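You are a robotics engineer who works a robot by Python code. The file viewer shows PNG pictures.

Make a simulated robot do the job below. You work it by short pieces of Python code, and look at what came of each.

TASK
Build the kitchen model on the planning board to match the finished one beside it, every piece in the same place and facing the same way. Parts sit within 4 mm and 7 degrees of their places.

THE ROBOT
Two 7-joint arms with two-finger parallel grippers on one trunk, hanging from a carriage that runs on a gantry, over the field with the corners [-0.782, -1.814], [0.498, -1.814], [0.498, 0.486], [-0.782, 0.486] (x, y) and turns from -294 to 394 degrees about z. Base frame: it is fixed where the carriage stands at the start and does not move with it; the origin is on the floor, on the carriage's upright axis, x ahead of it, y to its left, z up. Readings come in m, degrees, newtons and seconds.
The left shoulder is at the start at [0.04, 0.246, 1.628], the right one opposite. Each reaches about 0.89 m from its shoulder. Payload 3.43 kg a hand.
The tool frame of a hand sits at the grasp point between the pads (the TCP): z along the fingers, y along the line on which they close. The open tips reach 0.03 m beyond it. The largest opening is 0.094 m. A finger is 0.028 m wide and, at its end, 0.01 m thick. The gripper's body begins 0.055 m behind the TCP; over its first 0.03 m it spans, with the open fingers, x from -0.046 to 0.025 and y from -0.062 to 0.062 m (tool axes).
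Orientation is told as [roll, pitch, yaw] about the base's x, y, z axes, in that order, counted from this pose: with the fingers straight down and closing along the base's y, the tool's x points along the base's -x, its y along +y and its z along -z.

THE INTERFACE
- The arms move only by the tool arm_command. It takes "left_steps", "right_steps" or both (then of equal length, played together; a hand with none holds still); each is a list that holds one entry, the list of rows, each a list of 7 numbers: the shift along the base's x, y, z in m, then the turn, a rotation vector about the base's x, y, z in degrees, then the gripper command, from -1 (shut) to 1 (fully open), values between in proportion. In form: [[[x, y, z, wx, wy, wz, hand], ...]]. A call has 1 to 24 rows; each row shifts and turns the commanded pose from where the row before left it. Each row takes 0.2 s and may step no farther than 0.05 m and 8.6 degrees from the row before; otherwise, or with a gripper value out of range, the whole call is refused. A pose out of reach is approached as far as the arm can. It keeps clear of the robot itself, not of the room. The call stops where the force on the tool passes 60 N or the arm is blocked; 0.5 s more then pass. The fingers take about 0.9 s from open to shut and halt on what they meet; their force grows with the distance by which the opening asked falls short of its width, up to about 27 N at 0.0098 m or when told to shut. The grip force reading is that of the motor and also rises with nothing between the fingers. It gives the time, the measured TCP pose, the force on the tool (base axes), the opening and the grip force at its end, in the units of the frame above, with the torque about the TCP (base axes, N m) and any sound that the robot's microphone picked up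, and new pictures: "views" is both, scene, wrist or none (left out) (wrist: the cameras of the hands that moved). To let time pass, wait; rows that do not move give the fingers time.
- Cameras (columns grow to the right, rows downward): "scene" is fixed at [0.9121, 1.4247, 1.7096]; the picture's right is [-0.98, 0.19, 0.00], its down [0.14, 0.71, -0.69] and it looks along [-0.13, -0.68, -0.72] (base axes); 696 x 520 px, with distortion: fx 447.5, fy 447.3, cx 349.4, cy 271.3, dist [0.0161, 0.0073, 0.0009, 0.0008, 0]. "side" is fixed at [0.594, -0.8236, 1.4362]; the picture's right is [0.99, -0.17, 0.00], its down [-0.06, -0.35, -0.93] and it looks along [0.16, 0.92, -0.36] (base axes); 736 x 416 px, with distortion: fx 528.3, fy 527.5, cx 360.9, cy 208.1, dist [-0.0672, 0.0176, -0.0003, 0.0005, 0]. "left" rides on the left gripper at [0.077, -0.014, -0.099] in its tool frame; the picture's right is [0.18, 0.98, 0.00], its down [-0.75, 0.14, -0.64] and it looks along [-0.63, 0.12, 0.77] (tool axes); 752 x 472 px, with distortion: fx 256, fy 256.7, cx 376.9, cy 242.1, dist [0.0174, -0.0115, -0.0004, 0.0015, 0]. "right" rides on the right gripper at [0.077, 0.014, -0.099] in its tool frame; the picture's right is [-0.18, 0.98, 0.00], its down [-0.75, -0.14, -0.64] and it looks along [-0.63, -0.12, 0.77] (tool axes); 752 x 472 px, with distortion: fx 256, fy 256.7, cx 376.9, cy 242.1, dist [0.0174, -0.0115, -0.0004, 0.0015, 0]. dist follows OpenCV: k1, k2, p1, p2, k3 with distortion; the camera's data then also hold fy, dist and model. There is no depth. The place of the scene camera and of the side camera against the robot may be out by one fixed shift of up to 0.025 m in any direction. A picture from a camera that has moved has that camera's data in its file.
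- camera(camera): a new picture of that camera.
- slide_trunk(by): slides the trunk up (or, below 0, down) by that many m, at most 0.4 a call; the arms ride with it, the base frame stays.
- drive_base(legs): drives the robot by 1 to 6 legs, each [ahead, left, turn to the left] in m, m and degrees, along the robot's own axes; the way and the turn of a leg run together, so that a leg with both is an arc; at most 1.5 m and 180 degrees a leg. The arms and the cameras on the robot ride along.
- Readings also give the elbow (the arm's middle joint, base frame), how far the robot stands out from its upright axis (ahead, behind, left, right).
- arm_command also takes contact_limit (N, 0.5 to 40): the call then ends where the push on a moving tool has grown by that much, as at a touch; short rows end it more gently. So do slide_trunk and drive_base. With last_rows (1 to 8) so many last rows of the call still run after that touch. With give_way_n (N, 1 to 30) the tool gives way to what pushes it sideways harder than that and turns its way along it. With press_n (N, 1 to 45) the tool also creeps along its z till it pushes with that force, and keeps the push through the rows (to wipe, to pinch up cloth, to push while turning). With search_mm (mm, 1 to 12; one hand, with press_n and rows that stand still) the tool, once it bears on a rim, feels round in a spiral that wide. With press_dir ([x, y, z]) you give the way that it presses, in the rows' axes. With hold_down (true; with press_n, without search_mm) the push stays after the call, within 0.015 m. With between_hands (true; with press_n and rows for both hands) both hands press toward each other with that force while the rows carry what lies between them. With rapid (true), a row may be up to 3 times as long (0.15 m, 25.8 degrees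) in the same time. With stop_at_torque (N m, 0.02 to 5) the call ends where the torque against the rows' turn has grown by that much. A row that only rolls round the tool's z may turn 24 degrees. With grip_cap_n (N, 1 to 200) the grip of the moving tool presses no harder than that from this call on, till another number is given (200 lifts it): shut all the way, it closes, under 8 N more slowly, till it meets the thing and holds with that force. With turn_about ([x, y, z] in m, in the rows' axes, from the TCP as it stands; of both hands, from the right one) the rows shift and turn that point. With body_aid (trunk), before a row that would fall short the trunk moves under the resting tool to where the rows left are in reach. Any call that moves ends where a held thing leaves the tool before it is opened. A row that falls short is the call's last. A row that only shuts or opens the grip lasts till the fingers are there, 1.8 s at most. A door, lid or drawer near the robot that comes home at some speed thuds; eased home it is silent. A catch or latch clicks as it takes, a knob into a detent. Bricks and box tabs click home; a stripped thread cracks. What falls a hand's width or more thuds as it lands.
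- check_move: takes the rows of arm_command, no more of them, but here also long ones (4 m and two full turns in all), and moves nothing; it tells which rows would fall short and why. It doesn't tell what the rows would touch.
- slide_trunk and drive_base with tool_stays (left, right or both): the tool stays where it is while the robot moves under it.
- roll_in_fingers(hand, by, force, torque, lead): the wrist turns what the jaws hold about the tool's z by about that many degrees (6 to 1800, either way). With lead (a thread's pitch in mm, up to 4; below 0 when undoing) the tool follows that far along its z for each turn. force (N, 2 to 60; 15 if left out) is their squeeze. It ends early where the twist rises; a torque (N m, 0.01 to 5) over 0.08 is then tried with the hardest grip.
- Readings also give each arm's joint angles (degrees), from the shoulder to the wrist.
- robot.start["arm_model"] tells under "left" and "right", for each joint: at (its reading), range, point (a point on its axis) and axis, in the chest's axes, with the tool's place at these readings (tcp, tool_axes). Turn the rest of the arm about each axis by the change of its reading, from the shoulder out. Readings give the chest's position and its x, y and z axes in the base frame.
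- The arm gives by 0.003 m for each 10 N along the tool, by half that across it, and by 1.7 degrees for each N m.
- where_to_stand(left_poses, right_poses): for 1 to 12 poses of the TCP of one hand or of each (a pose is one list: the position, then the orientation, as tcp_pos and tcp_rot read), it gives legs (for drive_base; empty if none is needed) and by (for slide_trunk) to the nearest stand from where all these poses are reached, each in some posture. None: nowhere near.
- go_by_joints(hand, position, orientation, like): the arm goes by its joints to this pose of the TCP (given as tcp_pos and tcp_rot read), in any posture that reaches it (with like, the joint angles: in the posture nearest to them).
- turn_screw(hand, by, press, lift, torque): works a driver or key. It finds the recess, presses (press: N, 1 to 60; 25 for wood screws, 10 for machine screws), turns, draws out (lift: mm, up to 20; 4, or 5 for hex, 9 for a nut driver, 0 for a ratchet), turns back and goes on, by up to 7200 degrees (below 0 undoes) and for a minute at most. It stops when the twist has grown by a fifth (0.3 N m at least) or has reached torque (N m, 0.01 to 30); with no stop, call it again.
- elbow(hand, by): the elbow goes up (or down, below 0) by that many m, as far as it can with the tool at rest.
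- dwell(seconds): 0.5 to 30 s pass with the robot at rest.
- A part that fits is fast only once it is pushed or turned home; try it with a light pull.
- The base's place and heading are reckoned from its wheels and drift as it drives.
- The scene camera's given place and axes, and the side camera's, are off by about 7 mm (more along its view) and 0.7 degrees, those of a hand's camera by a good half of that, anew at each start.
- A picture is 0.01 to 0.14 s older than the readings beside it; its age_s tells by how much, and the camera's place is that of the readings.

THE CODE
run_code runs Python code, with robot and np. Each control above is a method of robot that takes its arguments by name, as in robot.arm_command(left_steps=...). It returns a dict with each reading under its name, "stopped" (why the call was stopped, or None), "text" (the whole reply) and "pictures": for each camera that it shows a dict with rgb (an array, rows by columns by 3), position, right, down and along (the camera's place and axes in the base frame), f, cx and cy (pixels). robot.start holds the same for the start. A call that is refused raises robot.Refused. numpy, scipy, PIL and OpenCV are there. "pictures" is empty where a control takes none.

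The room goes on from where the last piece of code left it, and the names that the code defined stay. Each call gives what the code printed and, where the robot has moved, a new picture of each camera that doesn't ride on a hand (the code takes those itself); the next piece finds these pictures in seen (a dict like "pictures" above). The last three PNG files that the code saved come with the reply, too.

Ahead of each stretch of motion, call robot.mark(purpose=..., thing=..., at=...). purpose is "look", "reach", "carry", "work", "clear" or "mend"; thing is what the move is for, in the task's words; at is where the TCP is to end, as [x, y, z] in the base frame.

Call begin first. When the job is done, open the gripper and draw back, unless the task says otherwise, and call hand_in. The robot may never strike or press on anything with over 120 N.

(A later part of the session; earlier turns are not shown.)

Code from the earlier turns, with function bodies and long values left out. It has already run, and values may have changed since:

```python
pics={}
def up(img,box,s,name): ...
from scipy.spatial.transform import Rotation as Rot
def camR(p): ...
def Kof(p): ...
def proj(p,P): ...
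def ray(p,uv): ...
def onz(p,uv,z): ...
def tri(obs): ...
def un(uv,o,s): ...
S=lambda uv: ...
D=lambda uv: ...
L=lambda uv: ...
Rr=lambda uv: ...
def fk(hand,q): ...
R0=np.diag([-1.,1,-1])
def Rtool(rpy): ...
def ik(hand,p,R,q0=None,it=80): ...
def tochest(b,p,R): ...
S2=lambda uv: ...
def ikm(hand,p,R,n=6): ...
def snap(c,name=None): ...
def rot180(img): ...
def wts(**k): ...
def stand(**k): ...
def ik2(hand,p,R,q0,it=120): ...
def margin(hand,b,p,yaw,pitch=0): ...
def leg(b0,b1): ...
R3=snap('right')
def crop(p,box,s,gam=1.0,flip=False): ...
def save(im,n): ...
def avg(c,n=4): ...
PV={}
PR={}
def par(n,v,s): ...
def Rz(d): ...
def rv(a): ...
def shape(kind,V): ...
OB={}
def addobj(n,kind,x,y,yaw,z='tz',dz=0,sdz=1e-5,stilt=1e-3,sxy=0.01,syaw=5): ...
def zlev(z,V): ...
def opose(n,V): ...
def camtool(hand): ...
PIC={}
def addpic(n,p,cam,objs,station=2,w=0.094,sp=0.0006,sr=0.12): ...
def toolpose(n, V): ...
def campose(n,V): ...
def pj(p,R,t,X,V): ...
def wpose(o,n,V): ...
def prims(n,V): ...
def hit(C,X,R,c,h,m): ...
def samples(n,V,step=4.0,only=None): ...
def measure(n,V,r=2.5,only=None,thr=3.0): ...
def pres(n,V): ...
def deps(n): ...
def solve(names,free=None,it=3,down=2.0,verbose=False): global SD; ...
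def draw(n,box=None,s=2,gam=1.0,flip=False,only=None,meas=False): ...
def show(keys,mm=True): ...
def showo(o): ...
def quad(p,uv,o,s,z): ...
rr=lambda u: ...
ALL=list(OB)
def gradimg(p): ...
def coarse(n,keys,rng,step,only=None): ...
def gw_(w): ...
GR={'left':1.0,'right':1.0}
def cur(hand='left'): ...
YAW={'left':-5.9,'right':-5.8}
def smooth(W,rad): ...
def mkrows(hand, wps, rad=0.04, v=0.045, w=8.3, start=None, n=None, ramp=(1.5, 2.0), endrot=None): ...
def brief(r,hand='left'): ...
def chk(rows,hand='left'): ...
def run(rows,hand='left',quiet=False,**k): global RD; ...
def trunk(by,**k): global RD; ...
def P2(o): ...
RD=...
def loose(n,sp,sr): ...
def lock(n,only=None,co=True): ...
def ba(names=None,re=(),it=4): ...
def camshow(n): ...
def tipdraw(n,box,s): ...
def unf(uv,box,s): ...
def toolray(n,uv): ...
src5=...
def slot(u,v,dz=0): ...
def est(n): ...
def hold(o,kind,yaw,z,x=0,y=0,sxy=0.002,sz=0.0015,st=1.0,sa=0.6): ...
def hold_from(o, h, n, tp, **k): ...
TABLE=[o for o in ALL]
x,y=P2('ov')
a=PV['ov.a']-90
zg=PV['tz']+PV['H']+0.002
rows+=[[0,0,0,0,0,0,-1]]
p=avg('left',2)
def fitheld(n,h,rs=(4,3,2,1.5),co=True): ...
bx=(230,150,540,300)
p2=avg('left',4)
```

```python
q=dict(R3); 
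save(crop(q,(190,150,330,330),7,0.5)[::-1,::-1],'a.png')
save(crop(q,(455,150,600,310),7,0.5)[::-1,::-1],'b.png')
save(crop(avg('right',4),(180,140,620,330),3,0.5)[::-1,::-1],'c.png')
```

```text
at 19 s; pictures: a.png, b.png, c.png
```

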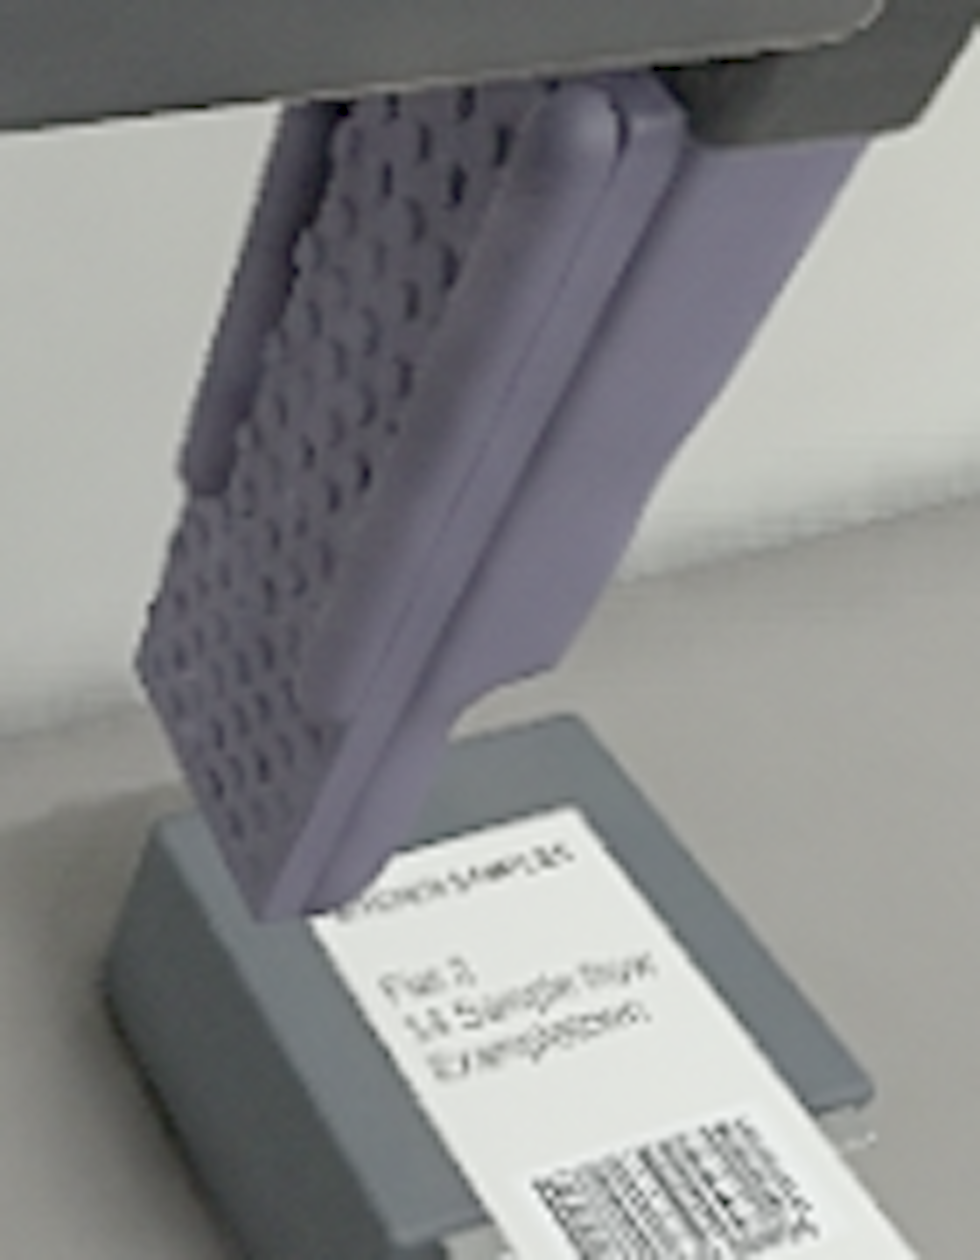

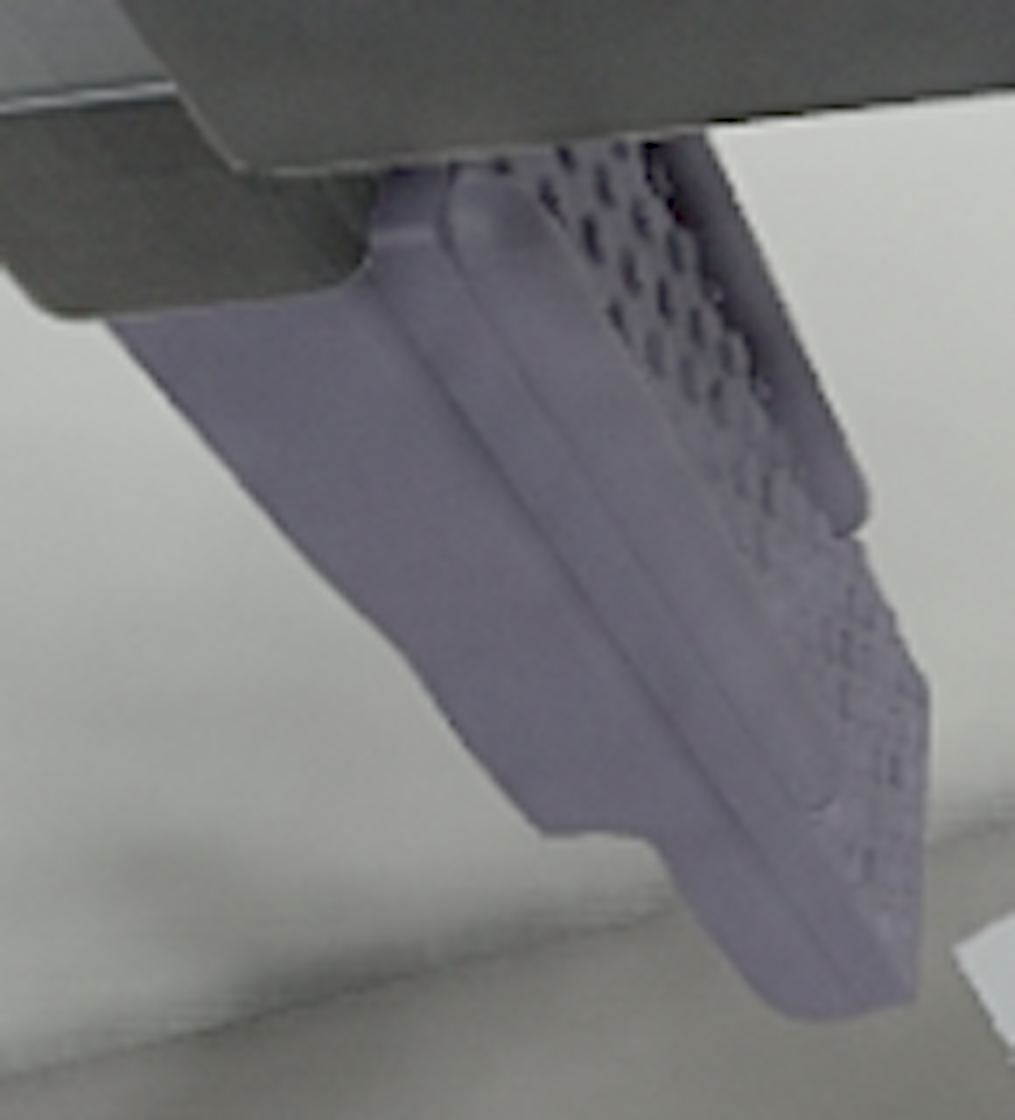

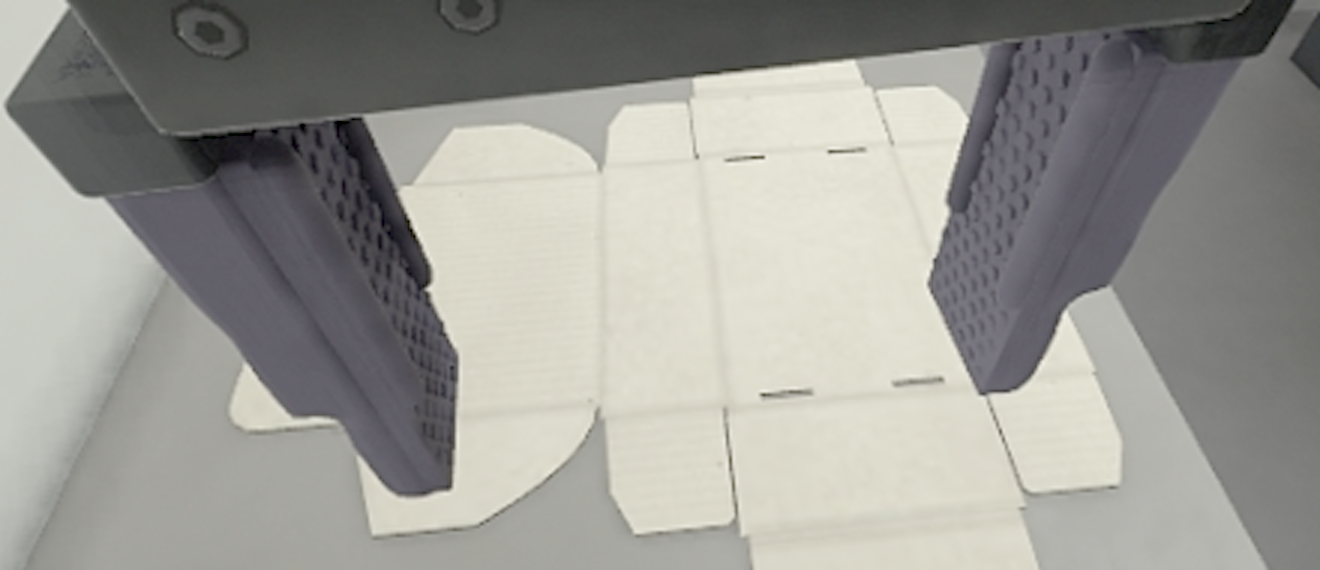

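```python
src6=r'''
def toolfor(h,pos,yaw,tilt=True):
    # hand pose (position, Rotation) that puts held piece h at pos with heading yaw, upright
    Rl,tl=opose(h,PV)
    if not tilt: Rl=Rz(PV[h+'.a'])
    Rh=Rz(yaw)@Rl.T; return np.array(pos)-Rh@tl,Rot.from_matrix(Rh)
def wp(p,R,g,near=None):
    e=R.as_euler('ZYX',degrees=True); near=YAW['left'] if near is None else near
    return [*p,e[0]+360*np.round((near-e[0])/360),g,e[1],e[2]]
def where(h,n):
    R,t=wpose(h,n,PV); Rb,tb=opose('board',PV)
    return Rb.T@(t-tb)*1000,Rot.from_matrix(Rb.T@R).as_euler('ZYX',degrees=True)
def look(n,objs,h=None,nb=3,co=True):
    p=avg('left',nb); addpic(n,p,'left',list(objs)+([h] if h else []),w=RD['left_grip_width']+0.002)
    lock(n,only=list(objs),co=co)
    if h:
        PIC[n]['obs']=[g for g in PIC[n]['obs'] if g['o']!=h]
    return n
def reheld(h,h2,**k):
    OB[h2]=dict(OB[h])
    for s in('x','y','z','a','rx','ry'): PV[f'{h2}.{s}']=PV[f'{h}.{s}']; PR[f'{h2}.{s}']=(PV[f'{h}.{s}'],PR[f'{h}.{s}'][1])
'''
exec(src6)
pitch=PV['pitch']
tgt=slot(0,-1.5*pitch,0.012); p1,R1_=toolfor('ovH',tgt,PV['board.a'],tilt=False)
p0,_=cur(); w1=wp(p1,R1_,-1)
rows,Q=mkrows('left',[[p0[0],p0[1],0.935,YAW['left'],-1],[p1[0],p1[1],0.935,w1[3],-1],w1],rad=0.035)
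c=chk(rows)['text']; print(len(rows),c); assert 'short' not in c
robot.mark(purpose='carry',thing='oven unit',at=list(p1-[0,0,0.012]))
run(rows)
reheld('ovH','ovH2'); look('p1',TABLE,'ovH2'); fitheld('p1','ovH2'); ba(re=['p1']); showo('ovH2'); camshow('p1');camshow('left');showo('board')
print(where('ovH2','p1'),'target',0,-1.5*PV['pitch']*1000)
save(draw('p1',(200,0,600,300),4,flip=True,gam=0.7),'a.png')
```

```text
9 every row is in reach
t 21.1 pos [0.7836, 0.6104, 0.8996] rot [-0.3, 0.0, -89.7] F [-0.8, 0.1, -1.3] T [0.03, -0.02, 0.02] w 0.0518 27.1 q [-22.2, 16.8, 9.8, 91.6, -47.7, -63.8, -42.4] trunk 0.08 stop None
  > left joints allow a turn about the tool's z of: [180.0, -140.0]
ovH2.x=-0.05±0.09 ovH2.y=-1.14±0.15 ovH2.z=-72.06±0.11 ovH2.a=89.78±0.14 ovH2.rx=-1.19±0.13 ovH2.ry=0.28±0.07
ovH2.x=0.37±0.50 ovH2.y=-1.06±0.46 ovH2.z=-72.22±0.58 ovH2.a=89.89±0.22 ovH2.rx=-1.18±0.19 ovH2.ry=0.25±0.12
p1.tx=-0.54±0.41 p1.rx=-0.01±0.08 p1.ty=-0.34±0.40 p1.ry=-0.02±0.07 p1.tz=0.01±0.34 p1.rz=0.09±0.07
left.tx=0.61±0.44 left.rx=0.14±0.06 left.ty=-2.80±0.34 left.ry=0.95±0.08 left.tz=1.18±0.52 left.rz=0.21±0.09 left.f=0.35±1.17
board.x=783.02±0.45 board.y=686.22±0.45 board.a=0.03±0.10
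(array([ -0.9174, -76.8784,  10.8054]), array([0.1703, 1.3795, 0.2085])) target 0 -76.56899440049972
at 21 s; pictures: scene, side, a.png
```

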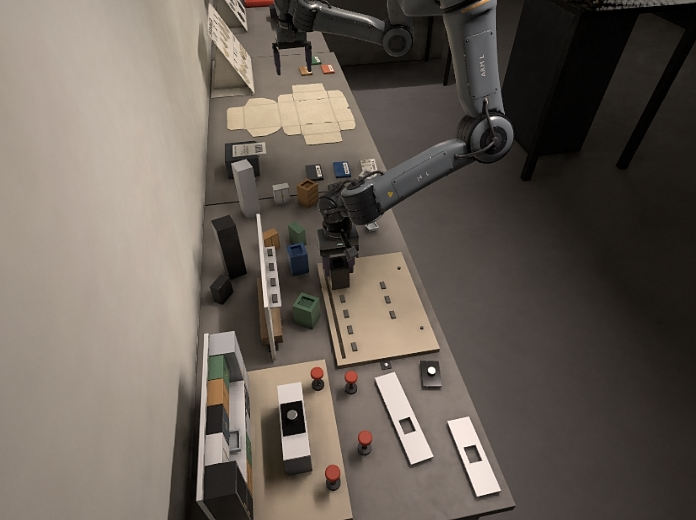

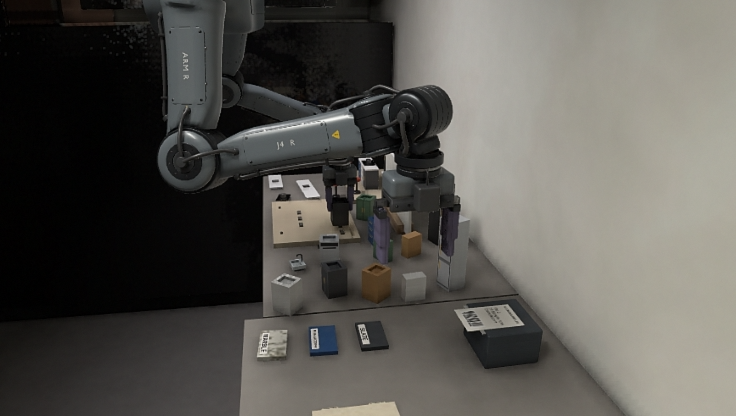

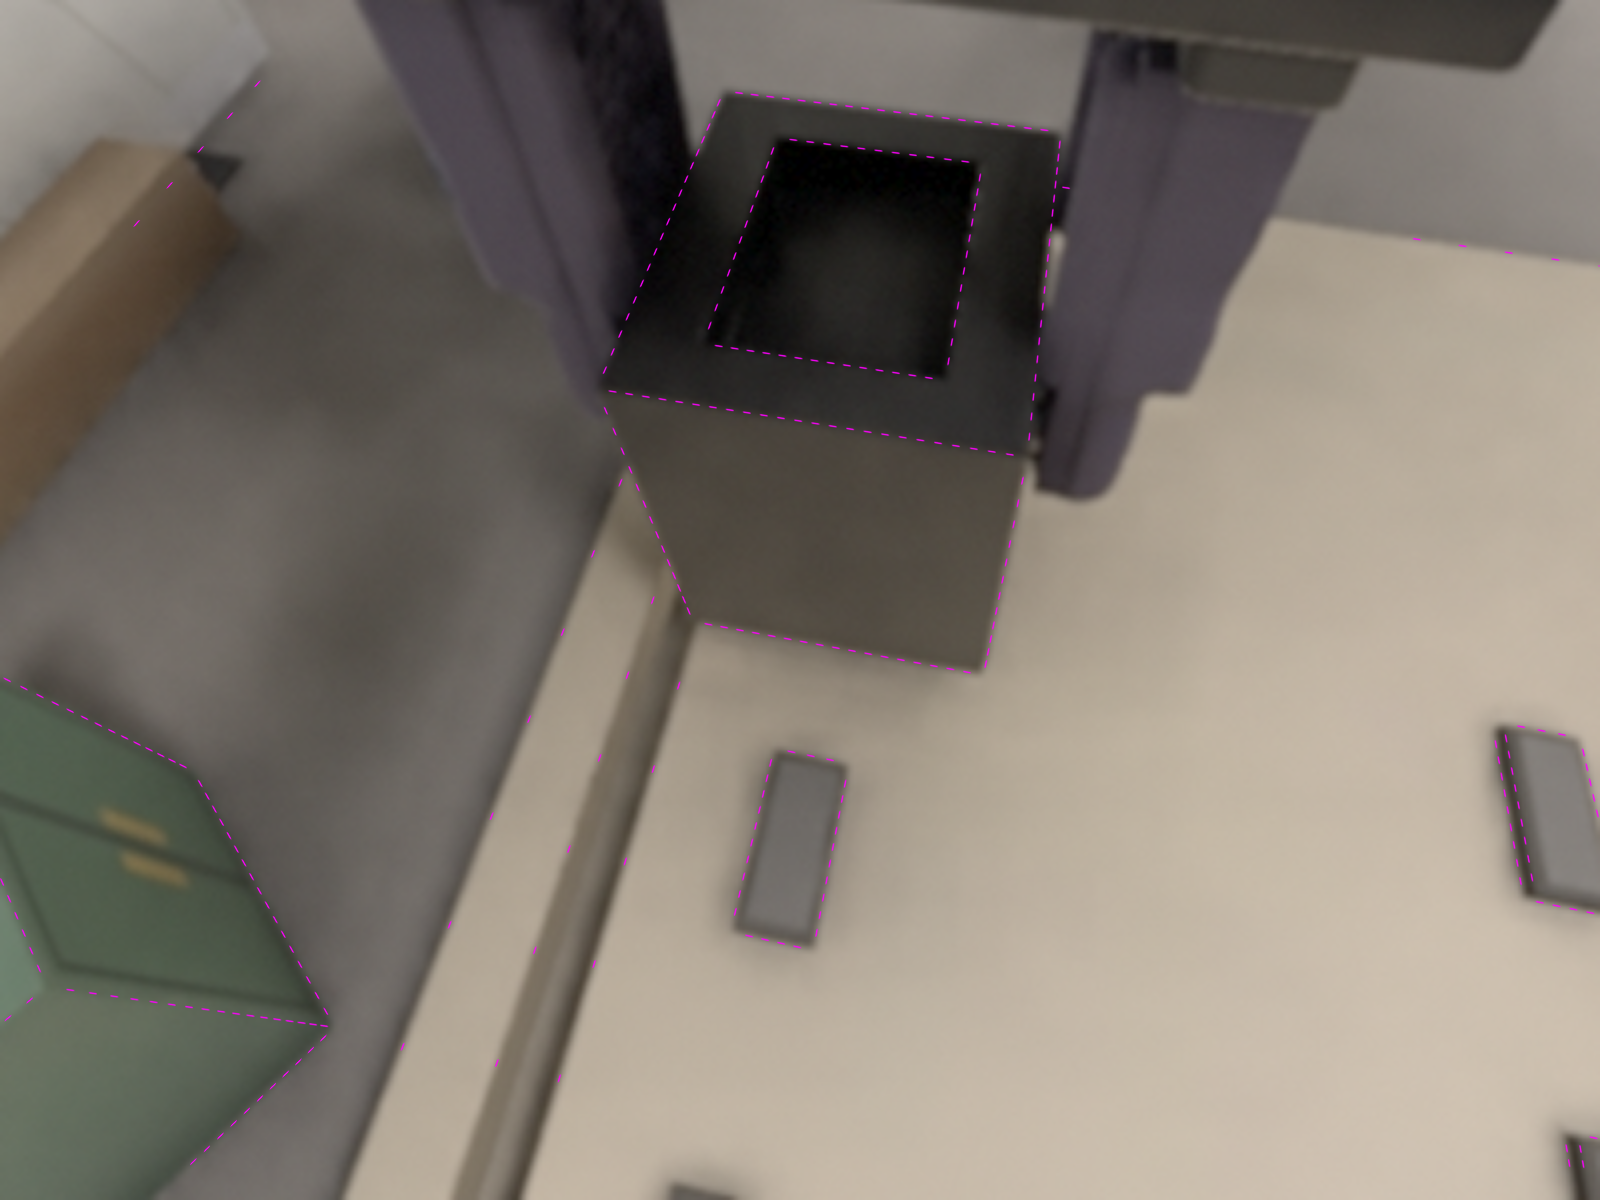

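```python
src7=r'''
def lower(h,n,pos,yaw,hs=0.005,over=0.001,lim=4,fine=0.0015,tilt=True):
    p0,R0_=est(n); p1,R1_=toolfor(h,np.array(pos)+[0,0,hs],yaw,tilt)
    d=p1-p0; w=(R1_*R0_.inv()).as_rotvec(degrees=True); m=max(2,int(np.ceil(np.linalg.norm(d)/0.005)),int(np.ceil(np.linalg.norm(w)/3)))
    f=np.diff(np.minimum(1,np.linspace(0,1,m+1)*m/max(m-1,1)))
    rows=[[d[0]*f[i],d[1]*f[i],d[2]/m,*(w*f[i]),GR['left']] for i in range(m)]
    k=int(np.ceil((hs+over)/fine)); rows+=[[0,0,-(hs+over)/k,0,0,0,GR['left']]]*k
    print('correction',d*1000,w,'seat z',round(p1[2]-hs,4))
    return run([[float(x) for x in r] for r in rows],contact_limit=lim)
def check(n,objs,h,h2,box=(200,0,600,300),s=3,gam=0.7):
    reheld(h,h2); look(n,objs,h2); fitheld(n,h2,co=False,rs=(3,2,1.5)); solve([n],free=lambda k:k.startswith((n+'.',h2+'.')))
    print('piece on board',*where(h2,n)); save(draw(n,box,s,flip=True,gam=gam),'a.png')
'''
exec(src7)
lower('ovH2','p1',slot(0,-1.5*PV['pitch']),PV['board.a'])
check('q1',TABLE,'ovH2','ovH3')
```

```text
correction [-0.8206  0.5678 -5.7966] [-0.2056 -1.38   -0.1678] seat z 0.8876
t 23.2 pos [0.7831, 0.6105, 0.8894] rot [1.0, -0.2, -90.1] F [-0.2, -0.2, 0.0] T [0.02, 0.0, 0.01] w 0.0518 26.8 q [-22.7, 18.5, 7.2, 90.2, -43.2, -60.3, -44.3] trunk 0.08 stop stopped in row 6 (left hand): the force on the tool changed by as much as was asked; the commanded pose now lies on the row's line, as far along as the tool got
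  > left joints allow a turn about the tool's z of: [180.0, -120.0]
  > stopped in row 6 (left hand): the force on the tool changed by as much as was asked; the commanded pose now lies on the row's line, as far along as the tool got
ovH3.x=0.45±0.08 ovH3.y=-1.01±0.15 ovH3.z=-72.26±0.11 ovH3.a=89.92±0.14 ovH3.rx=-1.15±0.13 ovH3.ry=0.21±0.07
piece on board [ -0.293  -76.3488  -0.238 ] [-0.2517  0.0836 -0.0377]
at 23 s; pictures: scene, side, a.png
```

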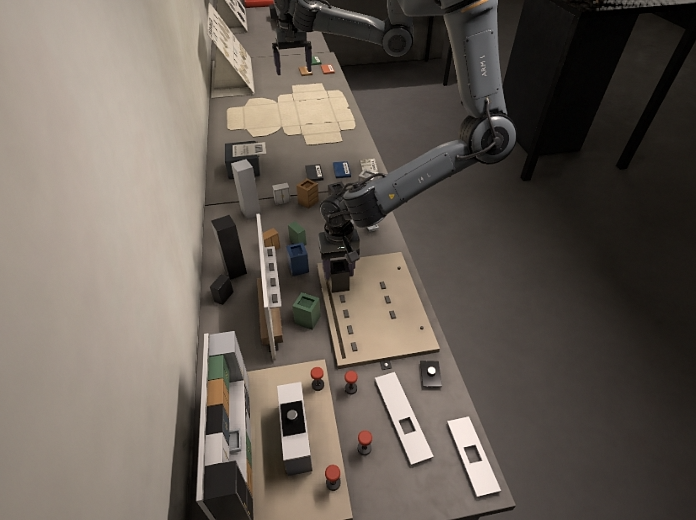

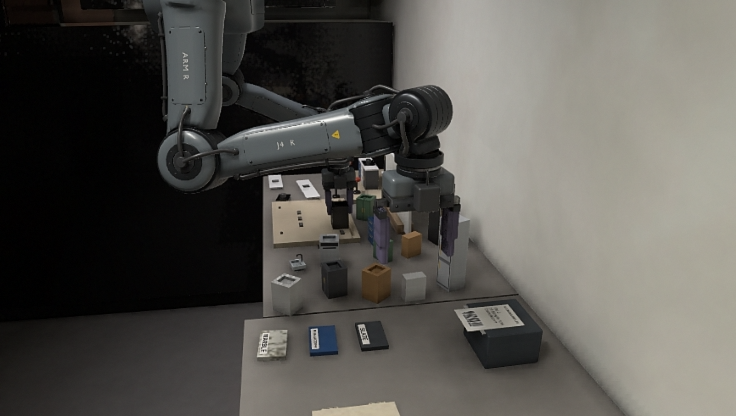

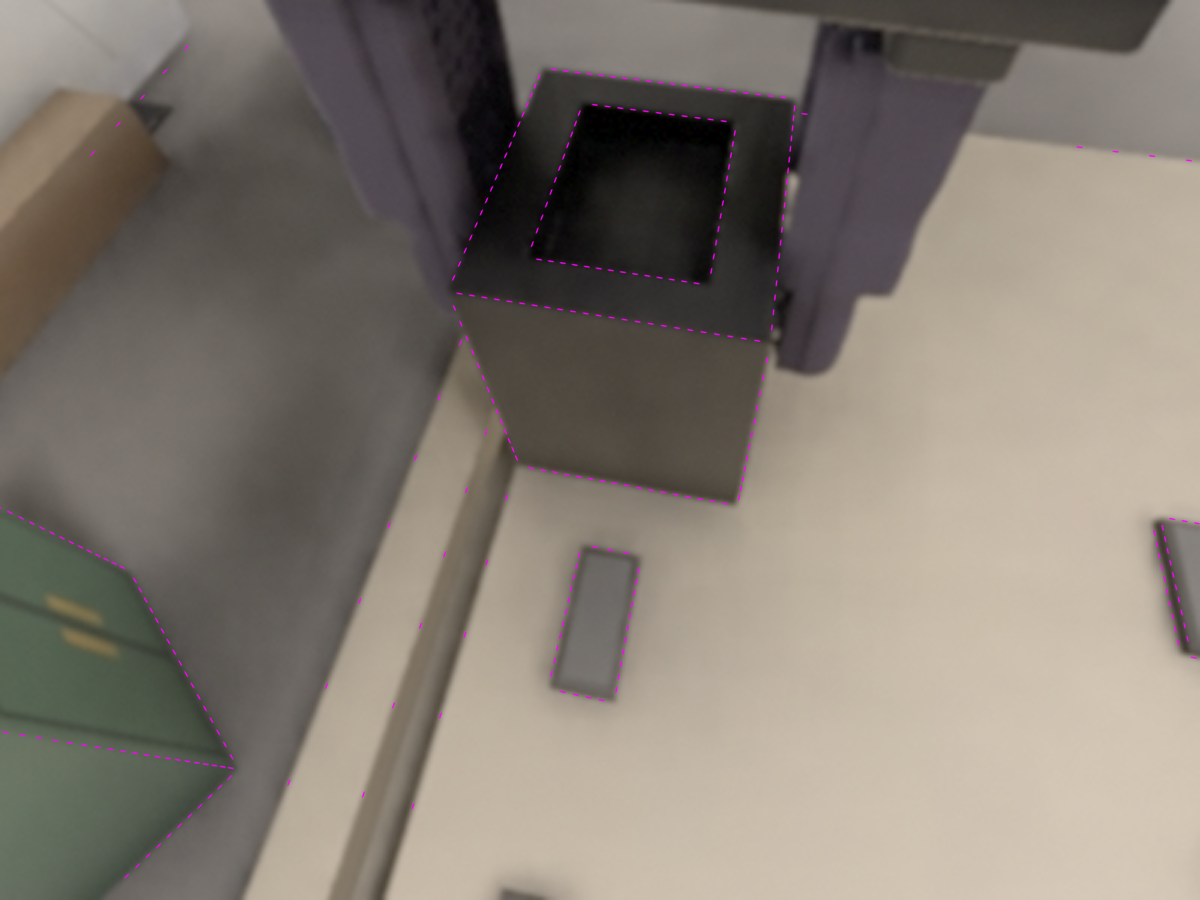

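```python
src8=r'''
def go(wps,start=None,extra=(),dry=False,**k):
    rk={a:k.pop(a) for a in('contact_limit','grip_cap_n') if a in k}
    rows,Q=mkrows('left',wps,start=start,**k); rows=rows+[list(e) for e in extra]
    c=chk(rows)['text']
    if 'short' in c or dry: print(len(rows),c); assert dry,'not in reach'; return
    return run(rows,**rk)
def letgo(thing,w,up_=0.04):
    p,R=cur(); g=gw_(w); robot.mark(purpose='clear',thing=thing,at=[float(x) for x in p+[0,0,up_]])
    rows=[[0,0,0,0,0,0,g]]+[[0,0,up_*f,0,0,0,g] for f in(0.2,0.45,0.35)]
    return run(rows,quiet=True)
def placed(o,kind,u,v,z='bz',dz=0,**k):
    P=slot(u,v); k=dict(dict(sxy=0.001,syaw=1.0),**k); addobj(o,kind,P[0],P[1],PV['board.a'],z=z,dz=dz,**k); TABLE.append(o)
def onboard(o):
    R,t=opose(o,PV); Rb,tb=opose('board',PV)
    print(o,np.round(Rb.T@(t-tb)*1000,2),np.round(Rot.from_matrix(Rb.T@R).as_euler('ZYX',degrees=True),2))
def preview(n,o,box=(150,0,650,330),s=3,gam=0.7,full=True):
    look(n,TABLE)
    if full: ba(re=[n],it=3)
    showo(o); save(draw(n,box,s,flip=True,gam=gam),'a.png')
'''
exec(src8)
letgo('oven unit',0.068); placed('ovP','base',0,-1.5*PV['pitch'])
x,y=P2('dw'); a=PV['dw.a']-90; zg=PV['tz']+PV['H']+0.012; g=gw_(0.068); p0,_=cur()
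robot.mark(purpose='reach',thing='dishwasher unit',at=[x,y,zg])
go([[p0[0]-0.005,p0[1]-0.03,0.955,-85,g],[x,y,0.955,a,g],[x,y,zg+0.045,a,g]],rad=0.03)
preview('a2','dw')
```

```text
t 28.0 pos [0.7273, 0.4063, 0.9282] rot [0.3, -0.3, -6.6] F [-0.7, 0.8, 1.1] T [0.03, 0.0, 0.0] w 0.0678 0.0 q [-26.0, 13.7, -26.3, 105.1, 1.7, -75.8, 27.0] trunk 0.08 stop None
  > left joints allow a turn about the tool's z of: [340.0, -110.0]
dw.x=728.61±0.45 dw.y=404.60±0.42 dw.a=83.16±0.18
at 28 s; pictures: scene, side, a.png
```

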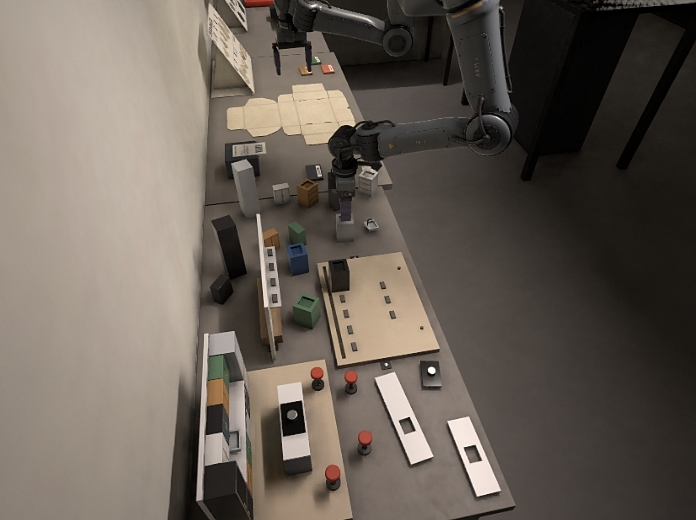

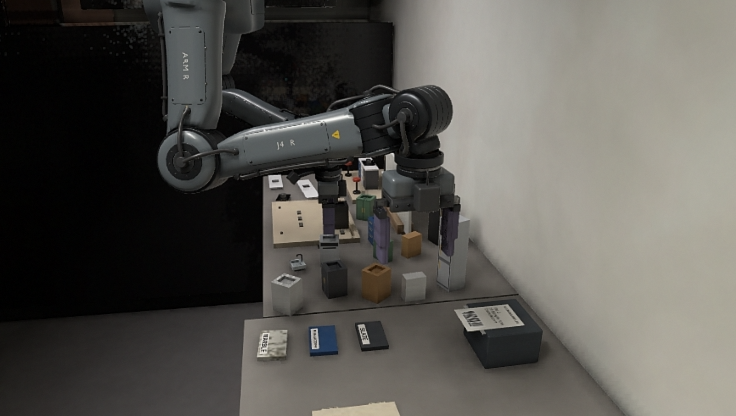

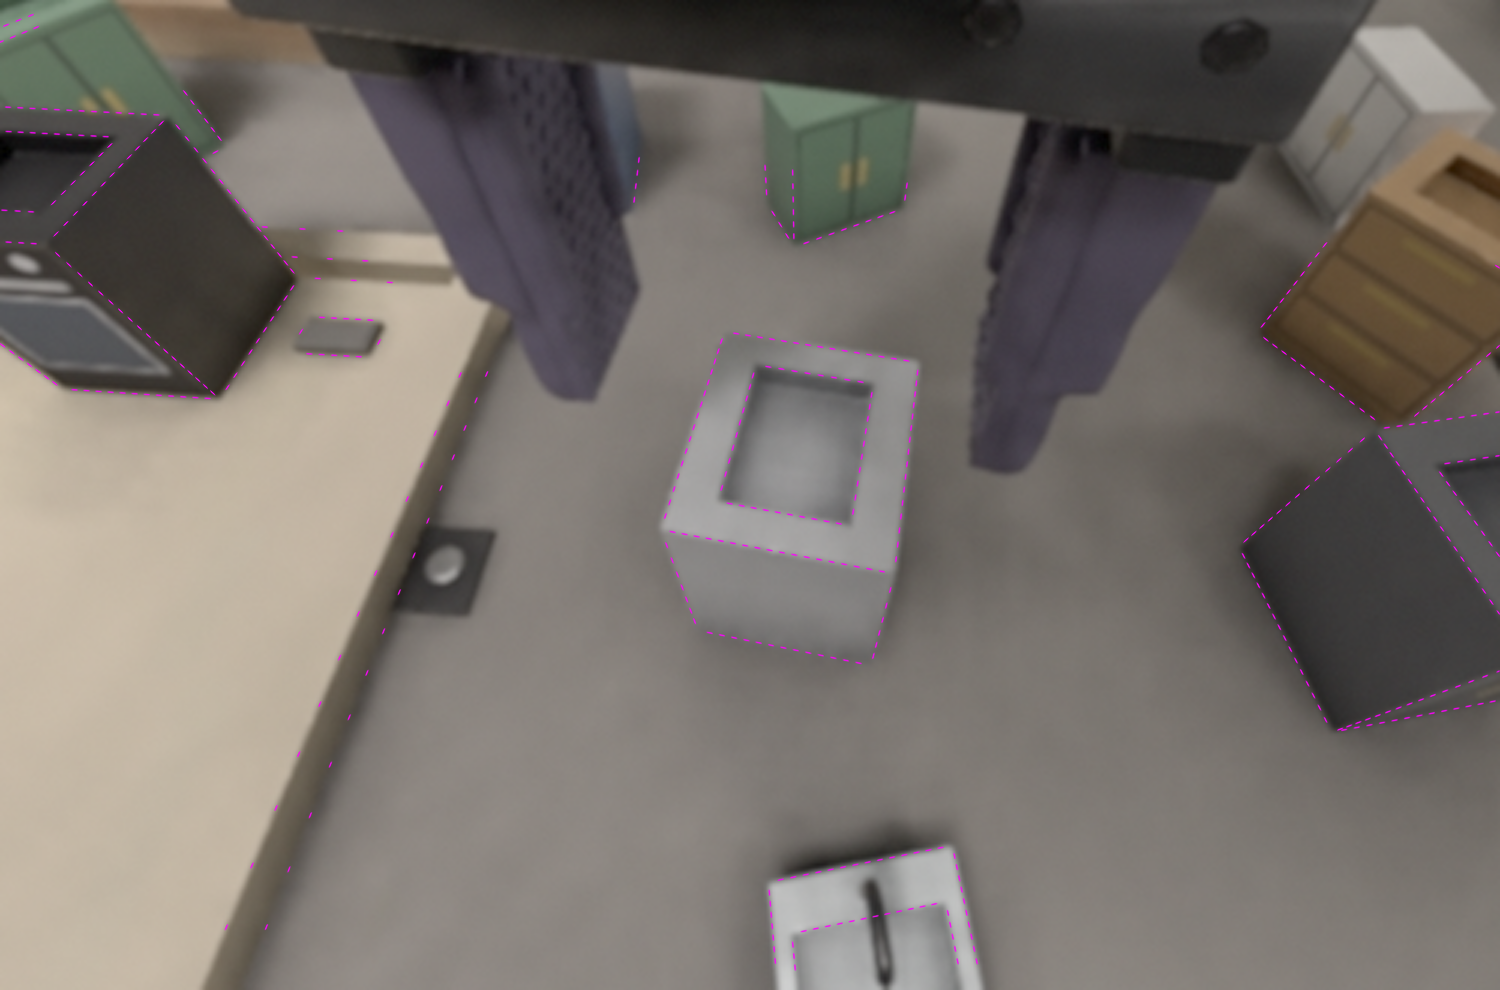

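```python
src9=r'''
NG=[0]
def grab(o,thing,wps,start=None,rad=0.03,st=2.0,sa=1.5,shut=-1,gam=0.7,box=(200,0,600,300),**k):
    robot.mark(purpose='reach',thing=thing,at=[float(x) for x in wps[-1][:3]])
    r=go(wps,start=start,rad=rad,extra=[[0,0,0,0,0,0,shut]],**k)
    assert not r['stopped']
    TABLE.remove(o); NG[0]+=1; n=f'g_{o}{NG[0]}'; look(n,TABLE)
    solve([n],free=lambda k:k.startswith(n+'.'))
    h=o+'H'+str(NG[0]); hold_from(o,h,n,est(n),st=st,sa=sa); PIC[n]['objs'].append(h); fitheld(n,h)
    save(draw(n,box,3,flip=True,gam=gam),'b.png'); return h,n
def arrive(h,tag,box=(200,0,600,300),gam=0.7,co=False):
    n='p_'+tag; h2=h+'p'; reheld(h,h2); look(n,TABLE,h2); fitheld(n,h2,co=co,rs=(3,2,1.5))
    solve([n],free=lambda k:k.startswith((n+'.',h2+'.')))
    print('piece on board',*where(h2,n)); save(draw(n,box,3,flip=True,gam=gam),'a.png'); return h2,n
'''
exec(src9)
x,y=P2('dw'); a=PV['dw.a']-90
h,n=grab('dw','dishwasher unit',[[x,y,zg+0.02,a,g],[x,y,zg,a,g]],start=est('a2'),v=0.03)
assert 0.044<RD['left_grip_width']<0.054
pitch=PV['pitch']; p1,R1_=toolfor(h,slot(0,-0.5*pitch+0.004,0.010),PV['board.a']); w1=wp(p1,R1_,-1,-90); p0,_=cur()
robot.mark(purpose='carry',thing='dishwasher unit',at=list(p1-[0,0.004,0.010]))
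go([[p0[0],p0[1],0.99,YAW['left']-8,-1],[p1[0],p1[1]+0.022,0.99,w1[3],-1],[p1[0],p1[1]+0.003,0.94]+w1[3:],w1],rad=[0.05,0.025,0.02])
h,n=arrive(h,'dw')
```

```text
t 30.2 pos [0.7313, 0.4068, 0.8825] rot [-0.2, 0.2, -6.7] F [0.9, -0.4, -0.3] T [-0.03, -0.01, 0.01] w 0.0476 26.6 q [-23.5, 11.2, -25.2, 95.2, 0.5, -69.4, 26.1] trunk 0.08 stop None
  > left joints allow a turn about the tool's z of: [330.0, -80.0]
dwH1.x=-0.74±0.21 dwH1.y=0.09±0.22 dwH1.z=-82.20±0.16 dwH1.a=89.93±0.17 dwH1.rx=-0.04±0.18 dwH1.ry=-0.29±0.14
t 34.1 pos [0.7812, 0.663, 0.9092] rot [0.0, 0.0, -90.1] F [0.4, -0.3, -1.2] T [0.02, 0.05, 0.0] w 0.0476 27.7 q [-20.9, 7.2, 27.2, 91.0, -47.3, -68.5, -62.7] trunk 0.08 stop None
  > left joints allow a turn about the tool's z of: [180.0, -120.0]
dwH1p.x=-0.87±0.14 dwH1p.y=0.46±0.17 dwH1p.z=-81.96±0.15 dwH1p.a=89.84±0.17 dwH1p.rx=0.20±0.14 dwH1p.ry=-0.09±0.09
piece on board [ -2.195  -22.0038   9.7227] [-0.3054 -0.1331 -0.1558]
at 34 s; pictures: scene, side, b.png, a.png
```

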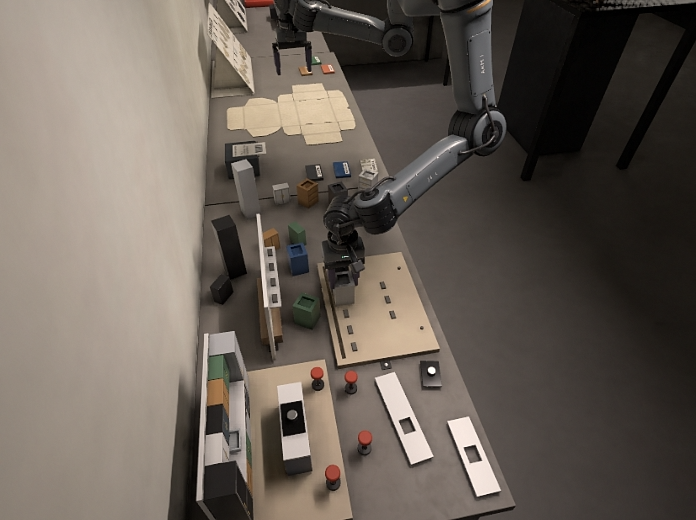

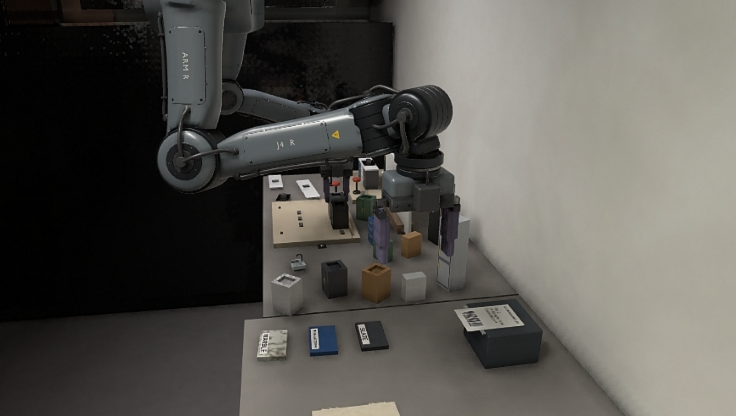

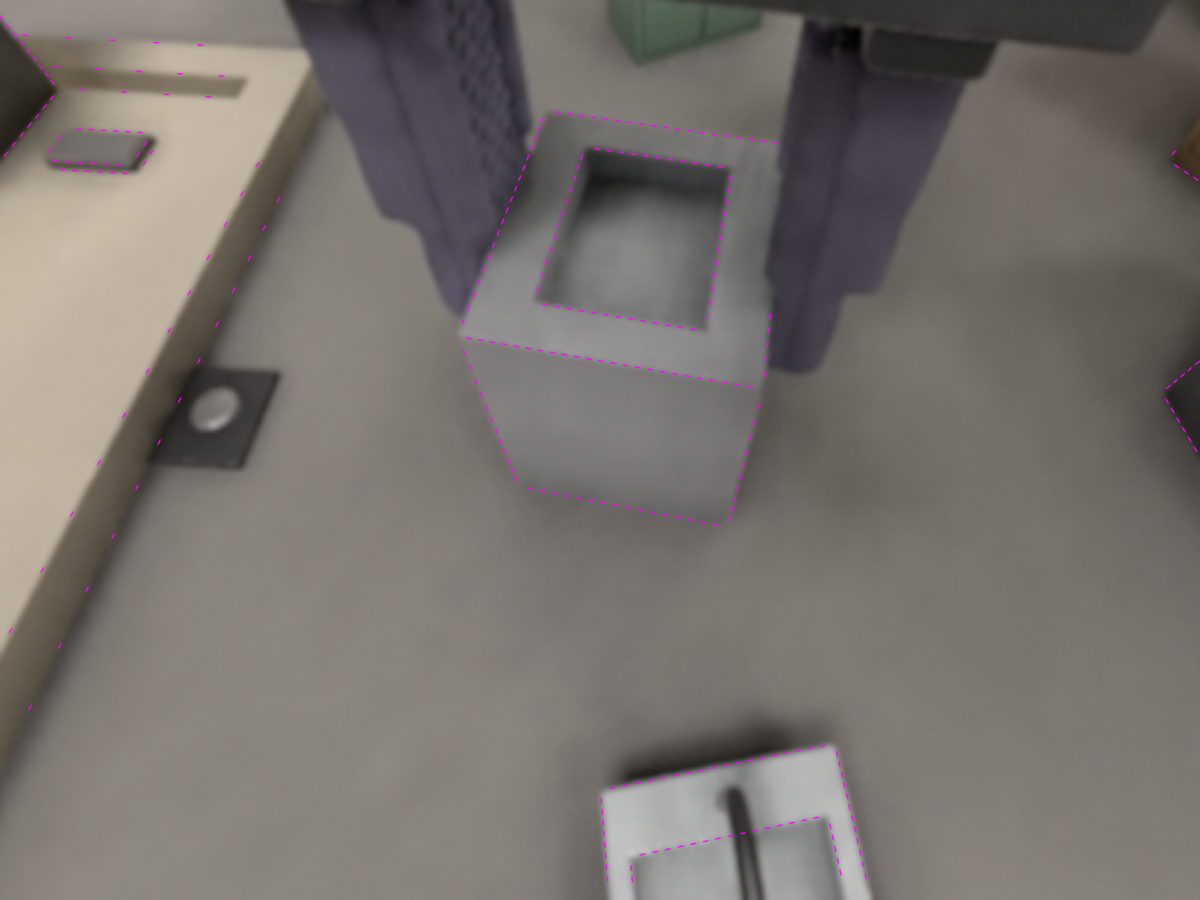

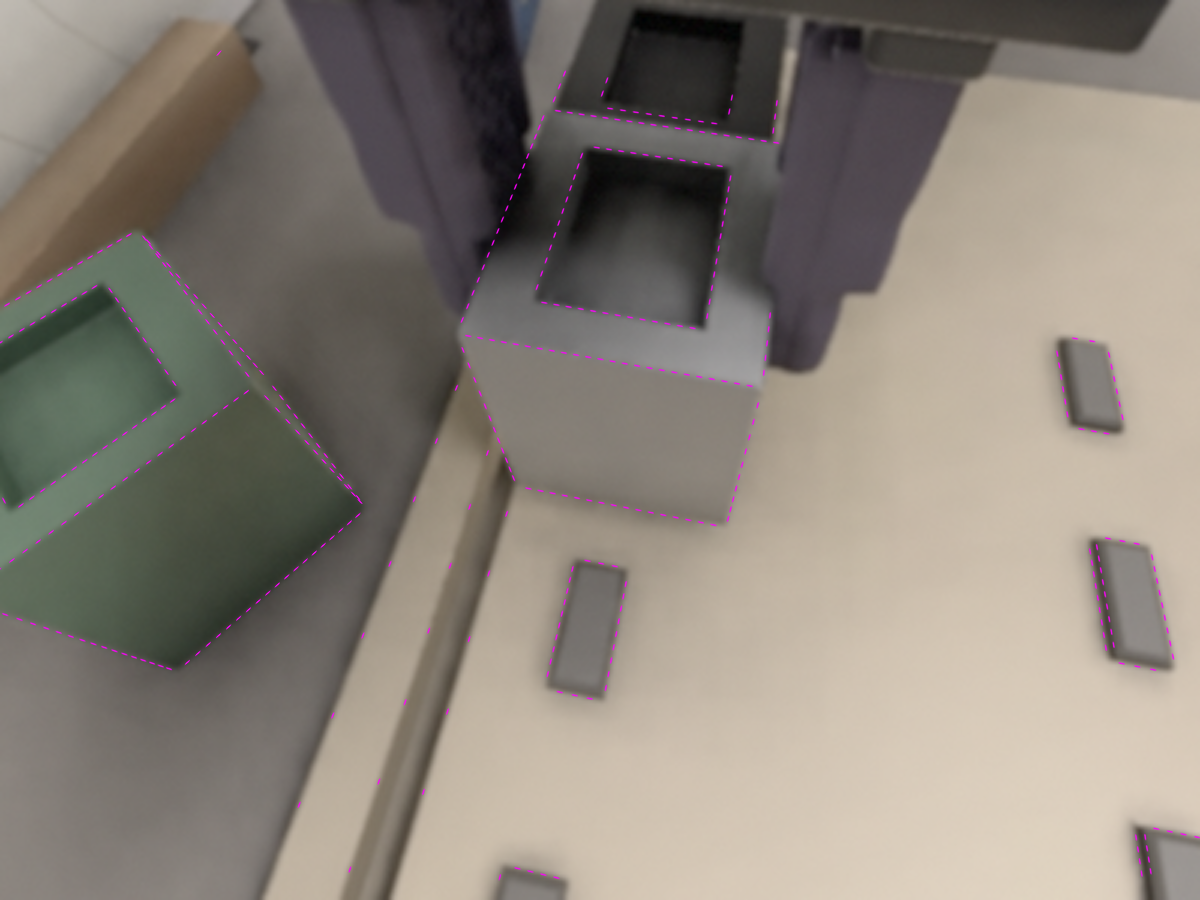

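```python
lower(h,n,slot(0,-0.5*PV['pitch']),PV['board.a'])
check('q_dw',TABLE,h,h+'q')
```

```text
correction [ 2.3927 -3.7559 -4.7245] [0.1561 0.1328 0.3056] seat z 0.8973
t 36.1 pos [0.7836, 0.6587, 0.8995] rot [0.0, 0.3, -89.6] F [-0.5, -0.4, 0.1] T [-0.05, 0.02, 0.0] w 0.0476 27.3 q [-21.1, 8.5, 24.3, 89.6, -43.7, -67.2, -62.7] trunk 0.08 stop stopped in row 6 (left hand): the force on the tool changed by as much as was asked; the commanded pose now lies on the row's line, as far along as the tool got
  > left joints allow a turn about the tool's z of: [180.0, -120.0]
  > stopped in row 6 (left hand): the force on the tool changed by as much as was asked; the commanded pose now lies on the row's line, as far along as the tool got
dwH1pq.x=-0.68±0.09 dwH1pq.y=0.51±0.17 dwH1pq.z=-82.09±0.13 dwH1pq.a=89.98±0.16 dwH1pq.rx=0.22±0.14 dwH1pq.ry=-0.22±0.07
piece on board [  0.5034 -25.9439   0.816 ] [ 0.3728 -0.213   0.1316]
at 36 s; pictures: scene, side, a.png
```

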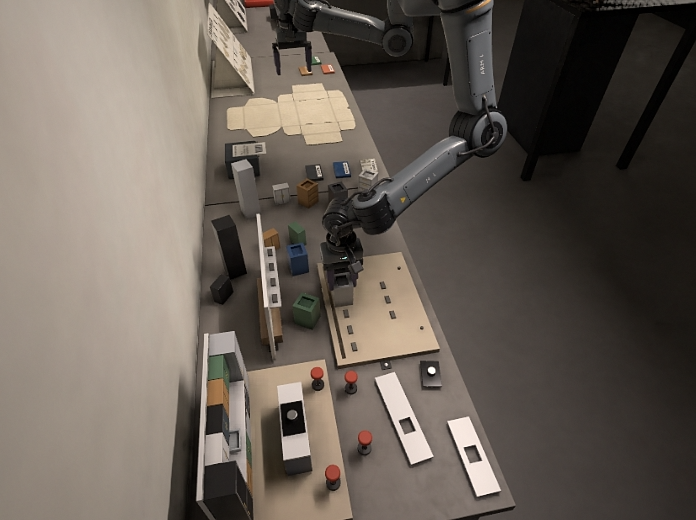

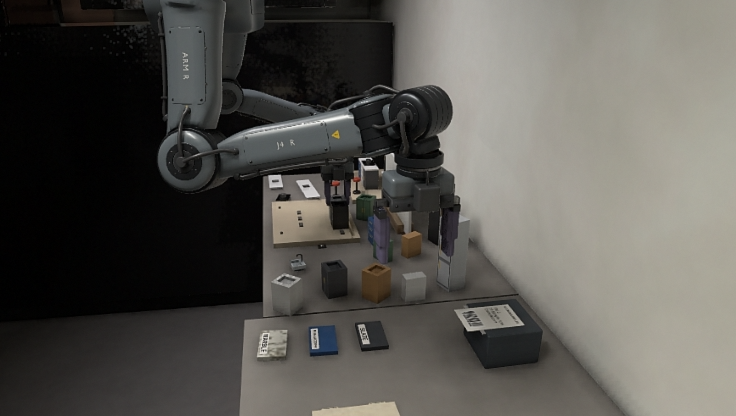

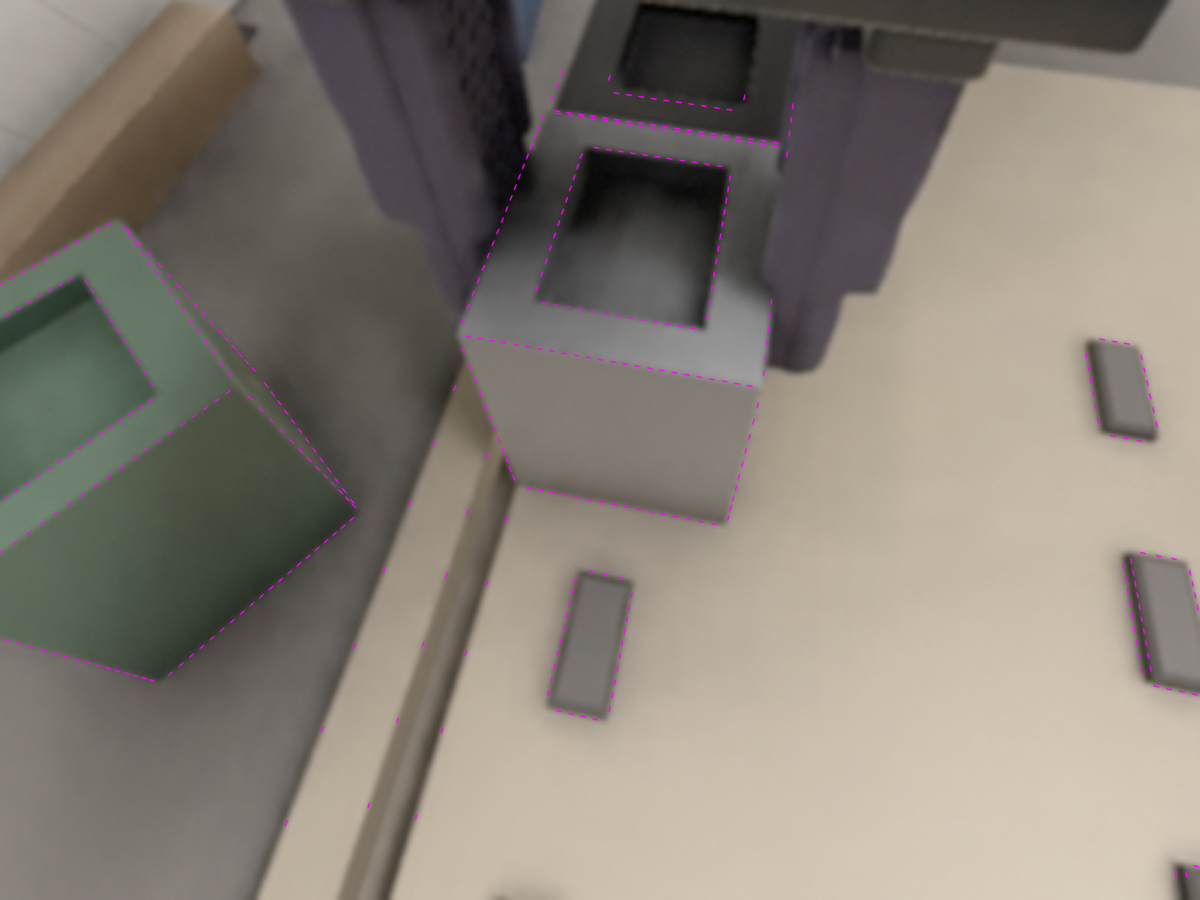

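```python
onboard('ovP')
for nn in('p_dw','q_dw'):
    o='ovT'+nn; P=slot(0,-1.5*PV['pitch']); addobj(o,'base',P[0],P[1],0,z='bz',sdz=1e-5,sxy=0.003,syaw=2)
    old=PIC[nn]['objs']; PIC[nn]['objs']=[o if k=='ovP' else k for k in old]; PIC[nn]['obs']=[g_ for g_ in PIC[nn]['obs'] if g_['o']!='ovP']
    for r_ in(4,3,2): measure(nn,PV,r_,only=[o],thr=1.0); solve([nn],free=lambda k:k.startswith(o+'.'))
    onboard(o)
save(np.hstack([draw('p_dw',(320,200,440,310),6,flip=True,gam=0.5),draw('q_dw',(320,200,440,310),6,flip=True,gam=0.5)]),'a.png')
save(draw('a2',(520,150,752,330),6,flip=True,gam=0.5),'b.png')
```

```text
ovP [  0.23 -75.85   0.  ] [-0.28  0.    0.  ]
ovTp_dw [ -0.18 -77.47   0.  ] [-0.32  0.    0.  ]
ovTq_dw [ -0.58 -76.85   0.  ] [0.29 0.   0.  ]
at 36 s; pictures: a.png, b.png
```

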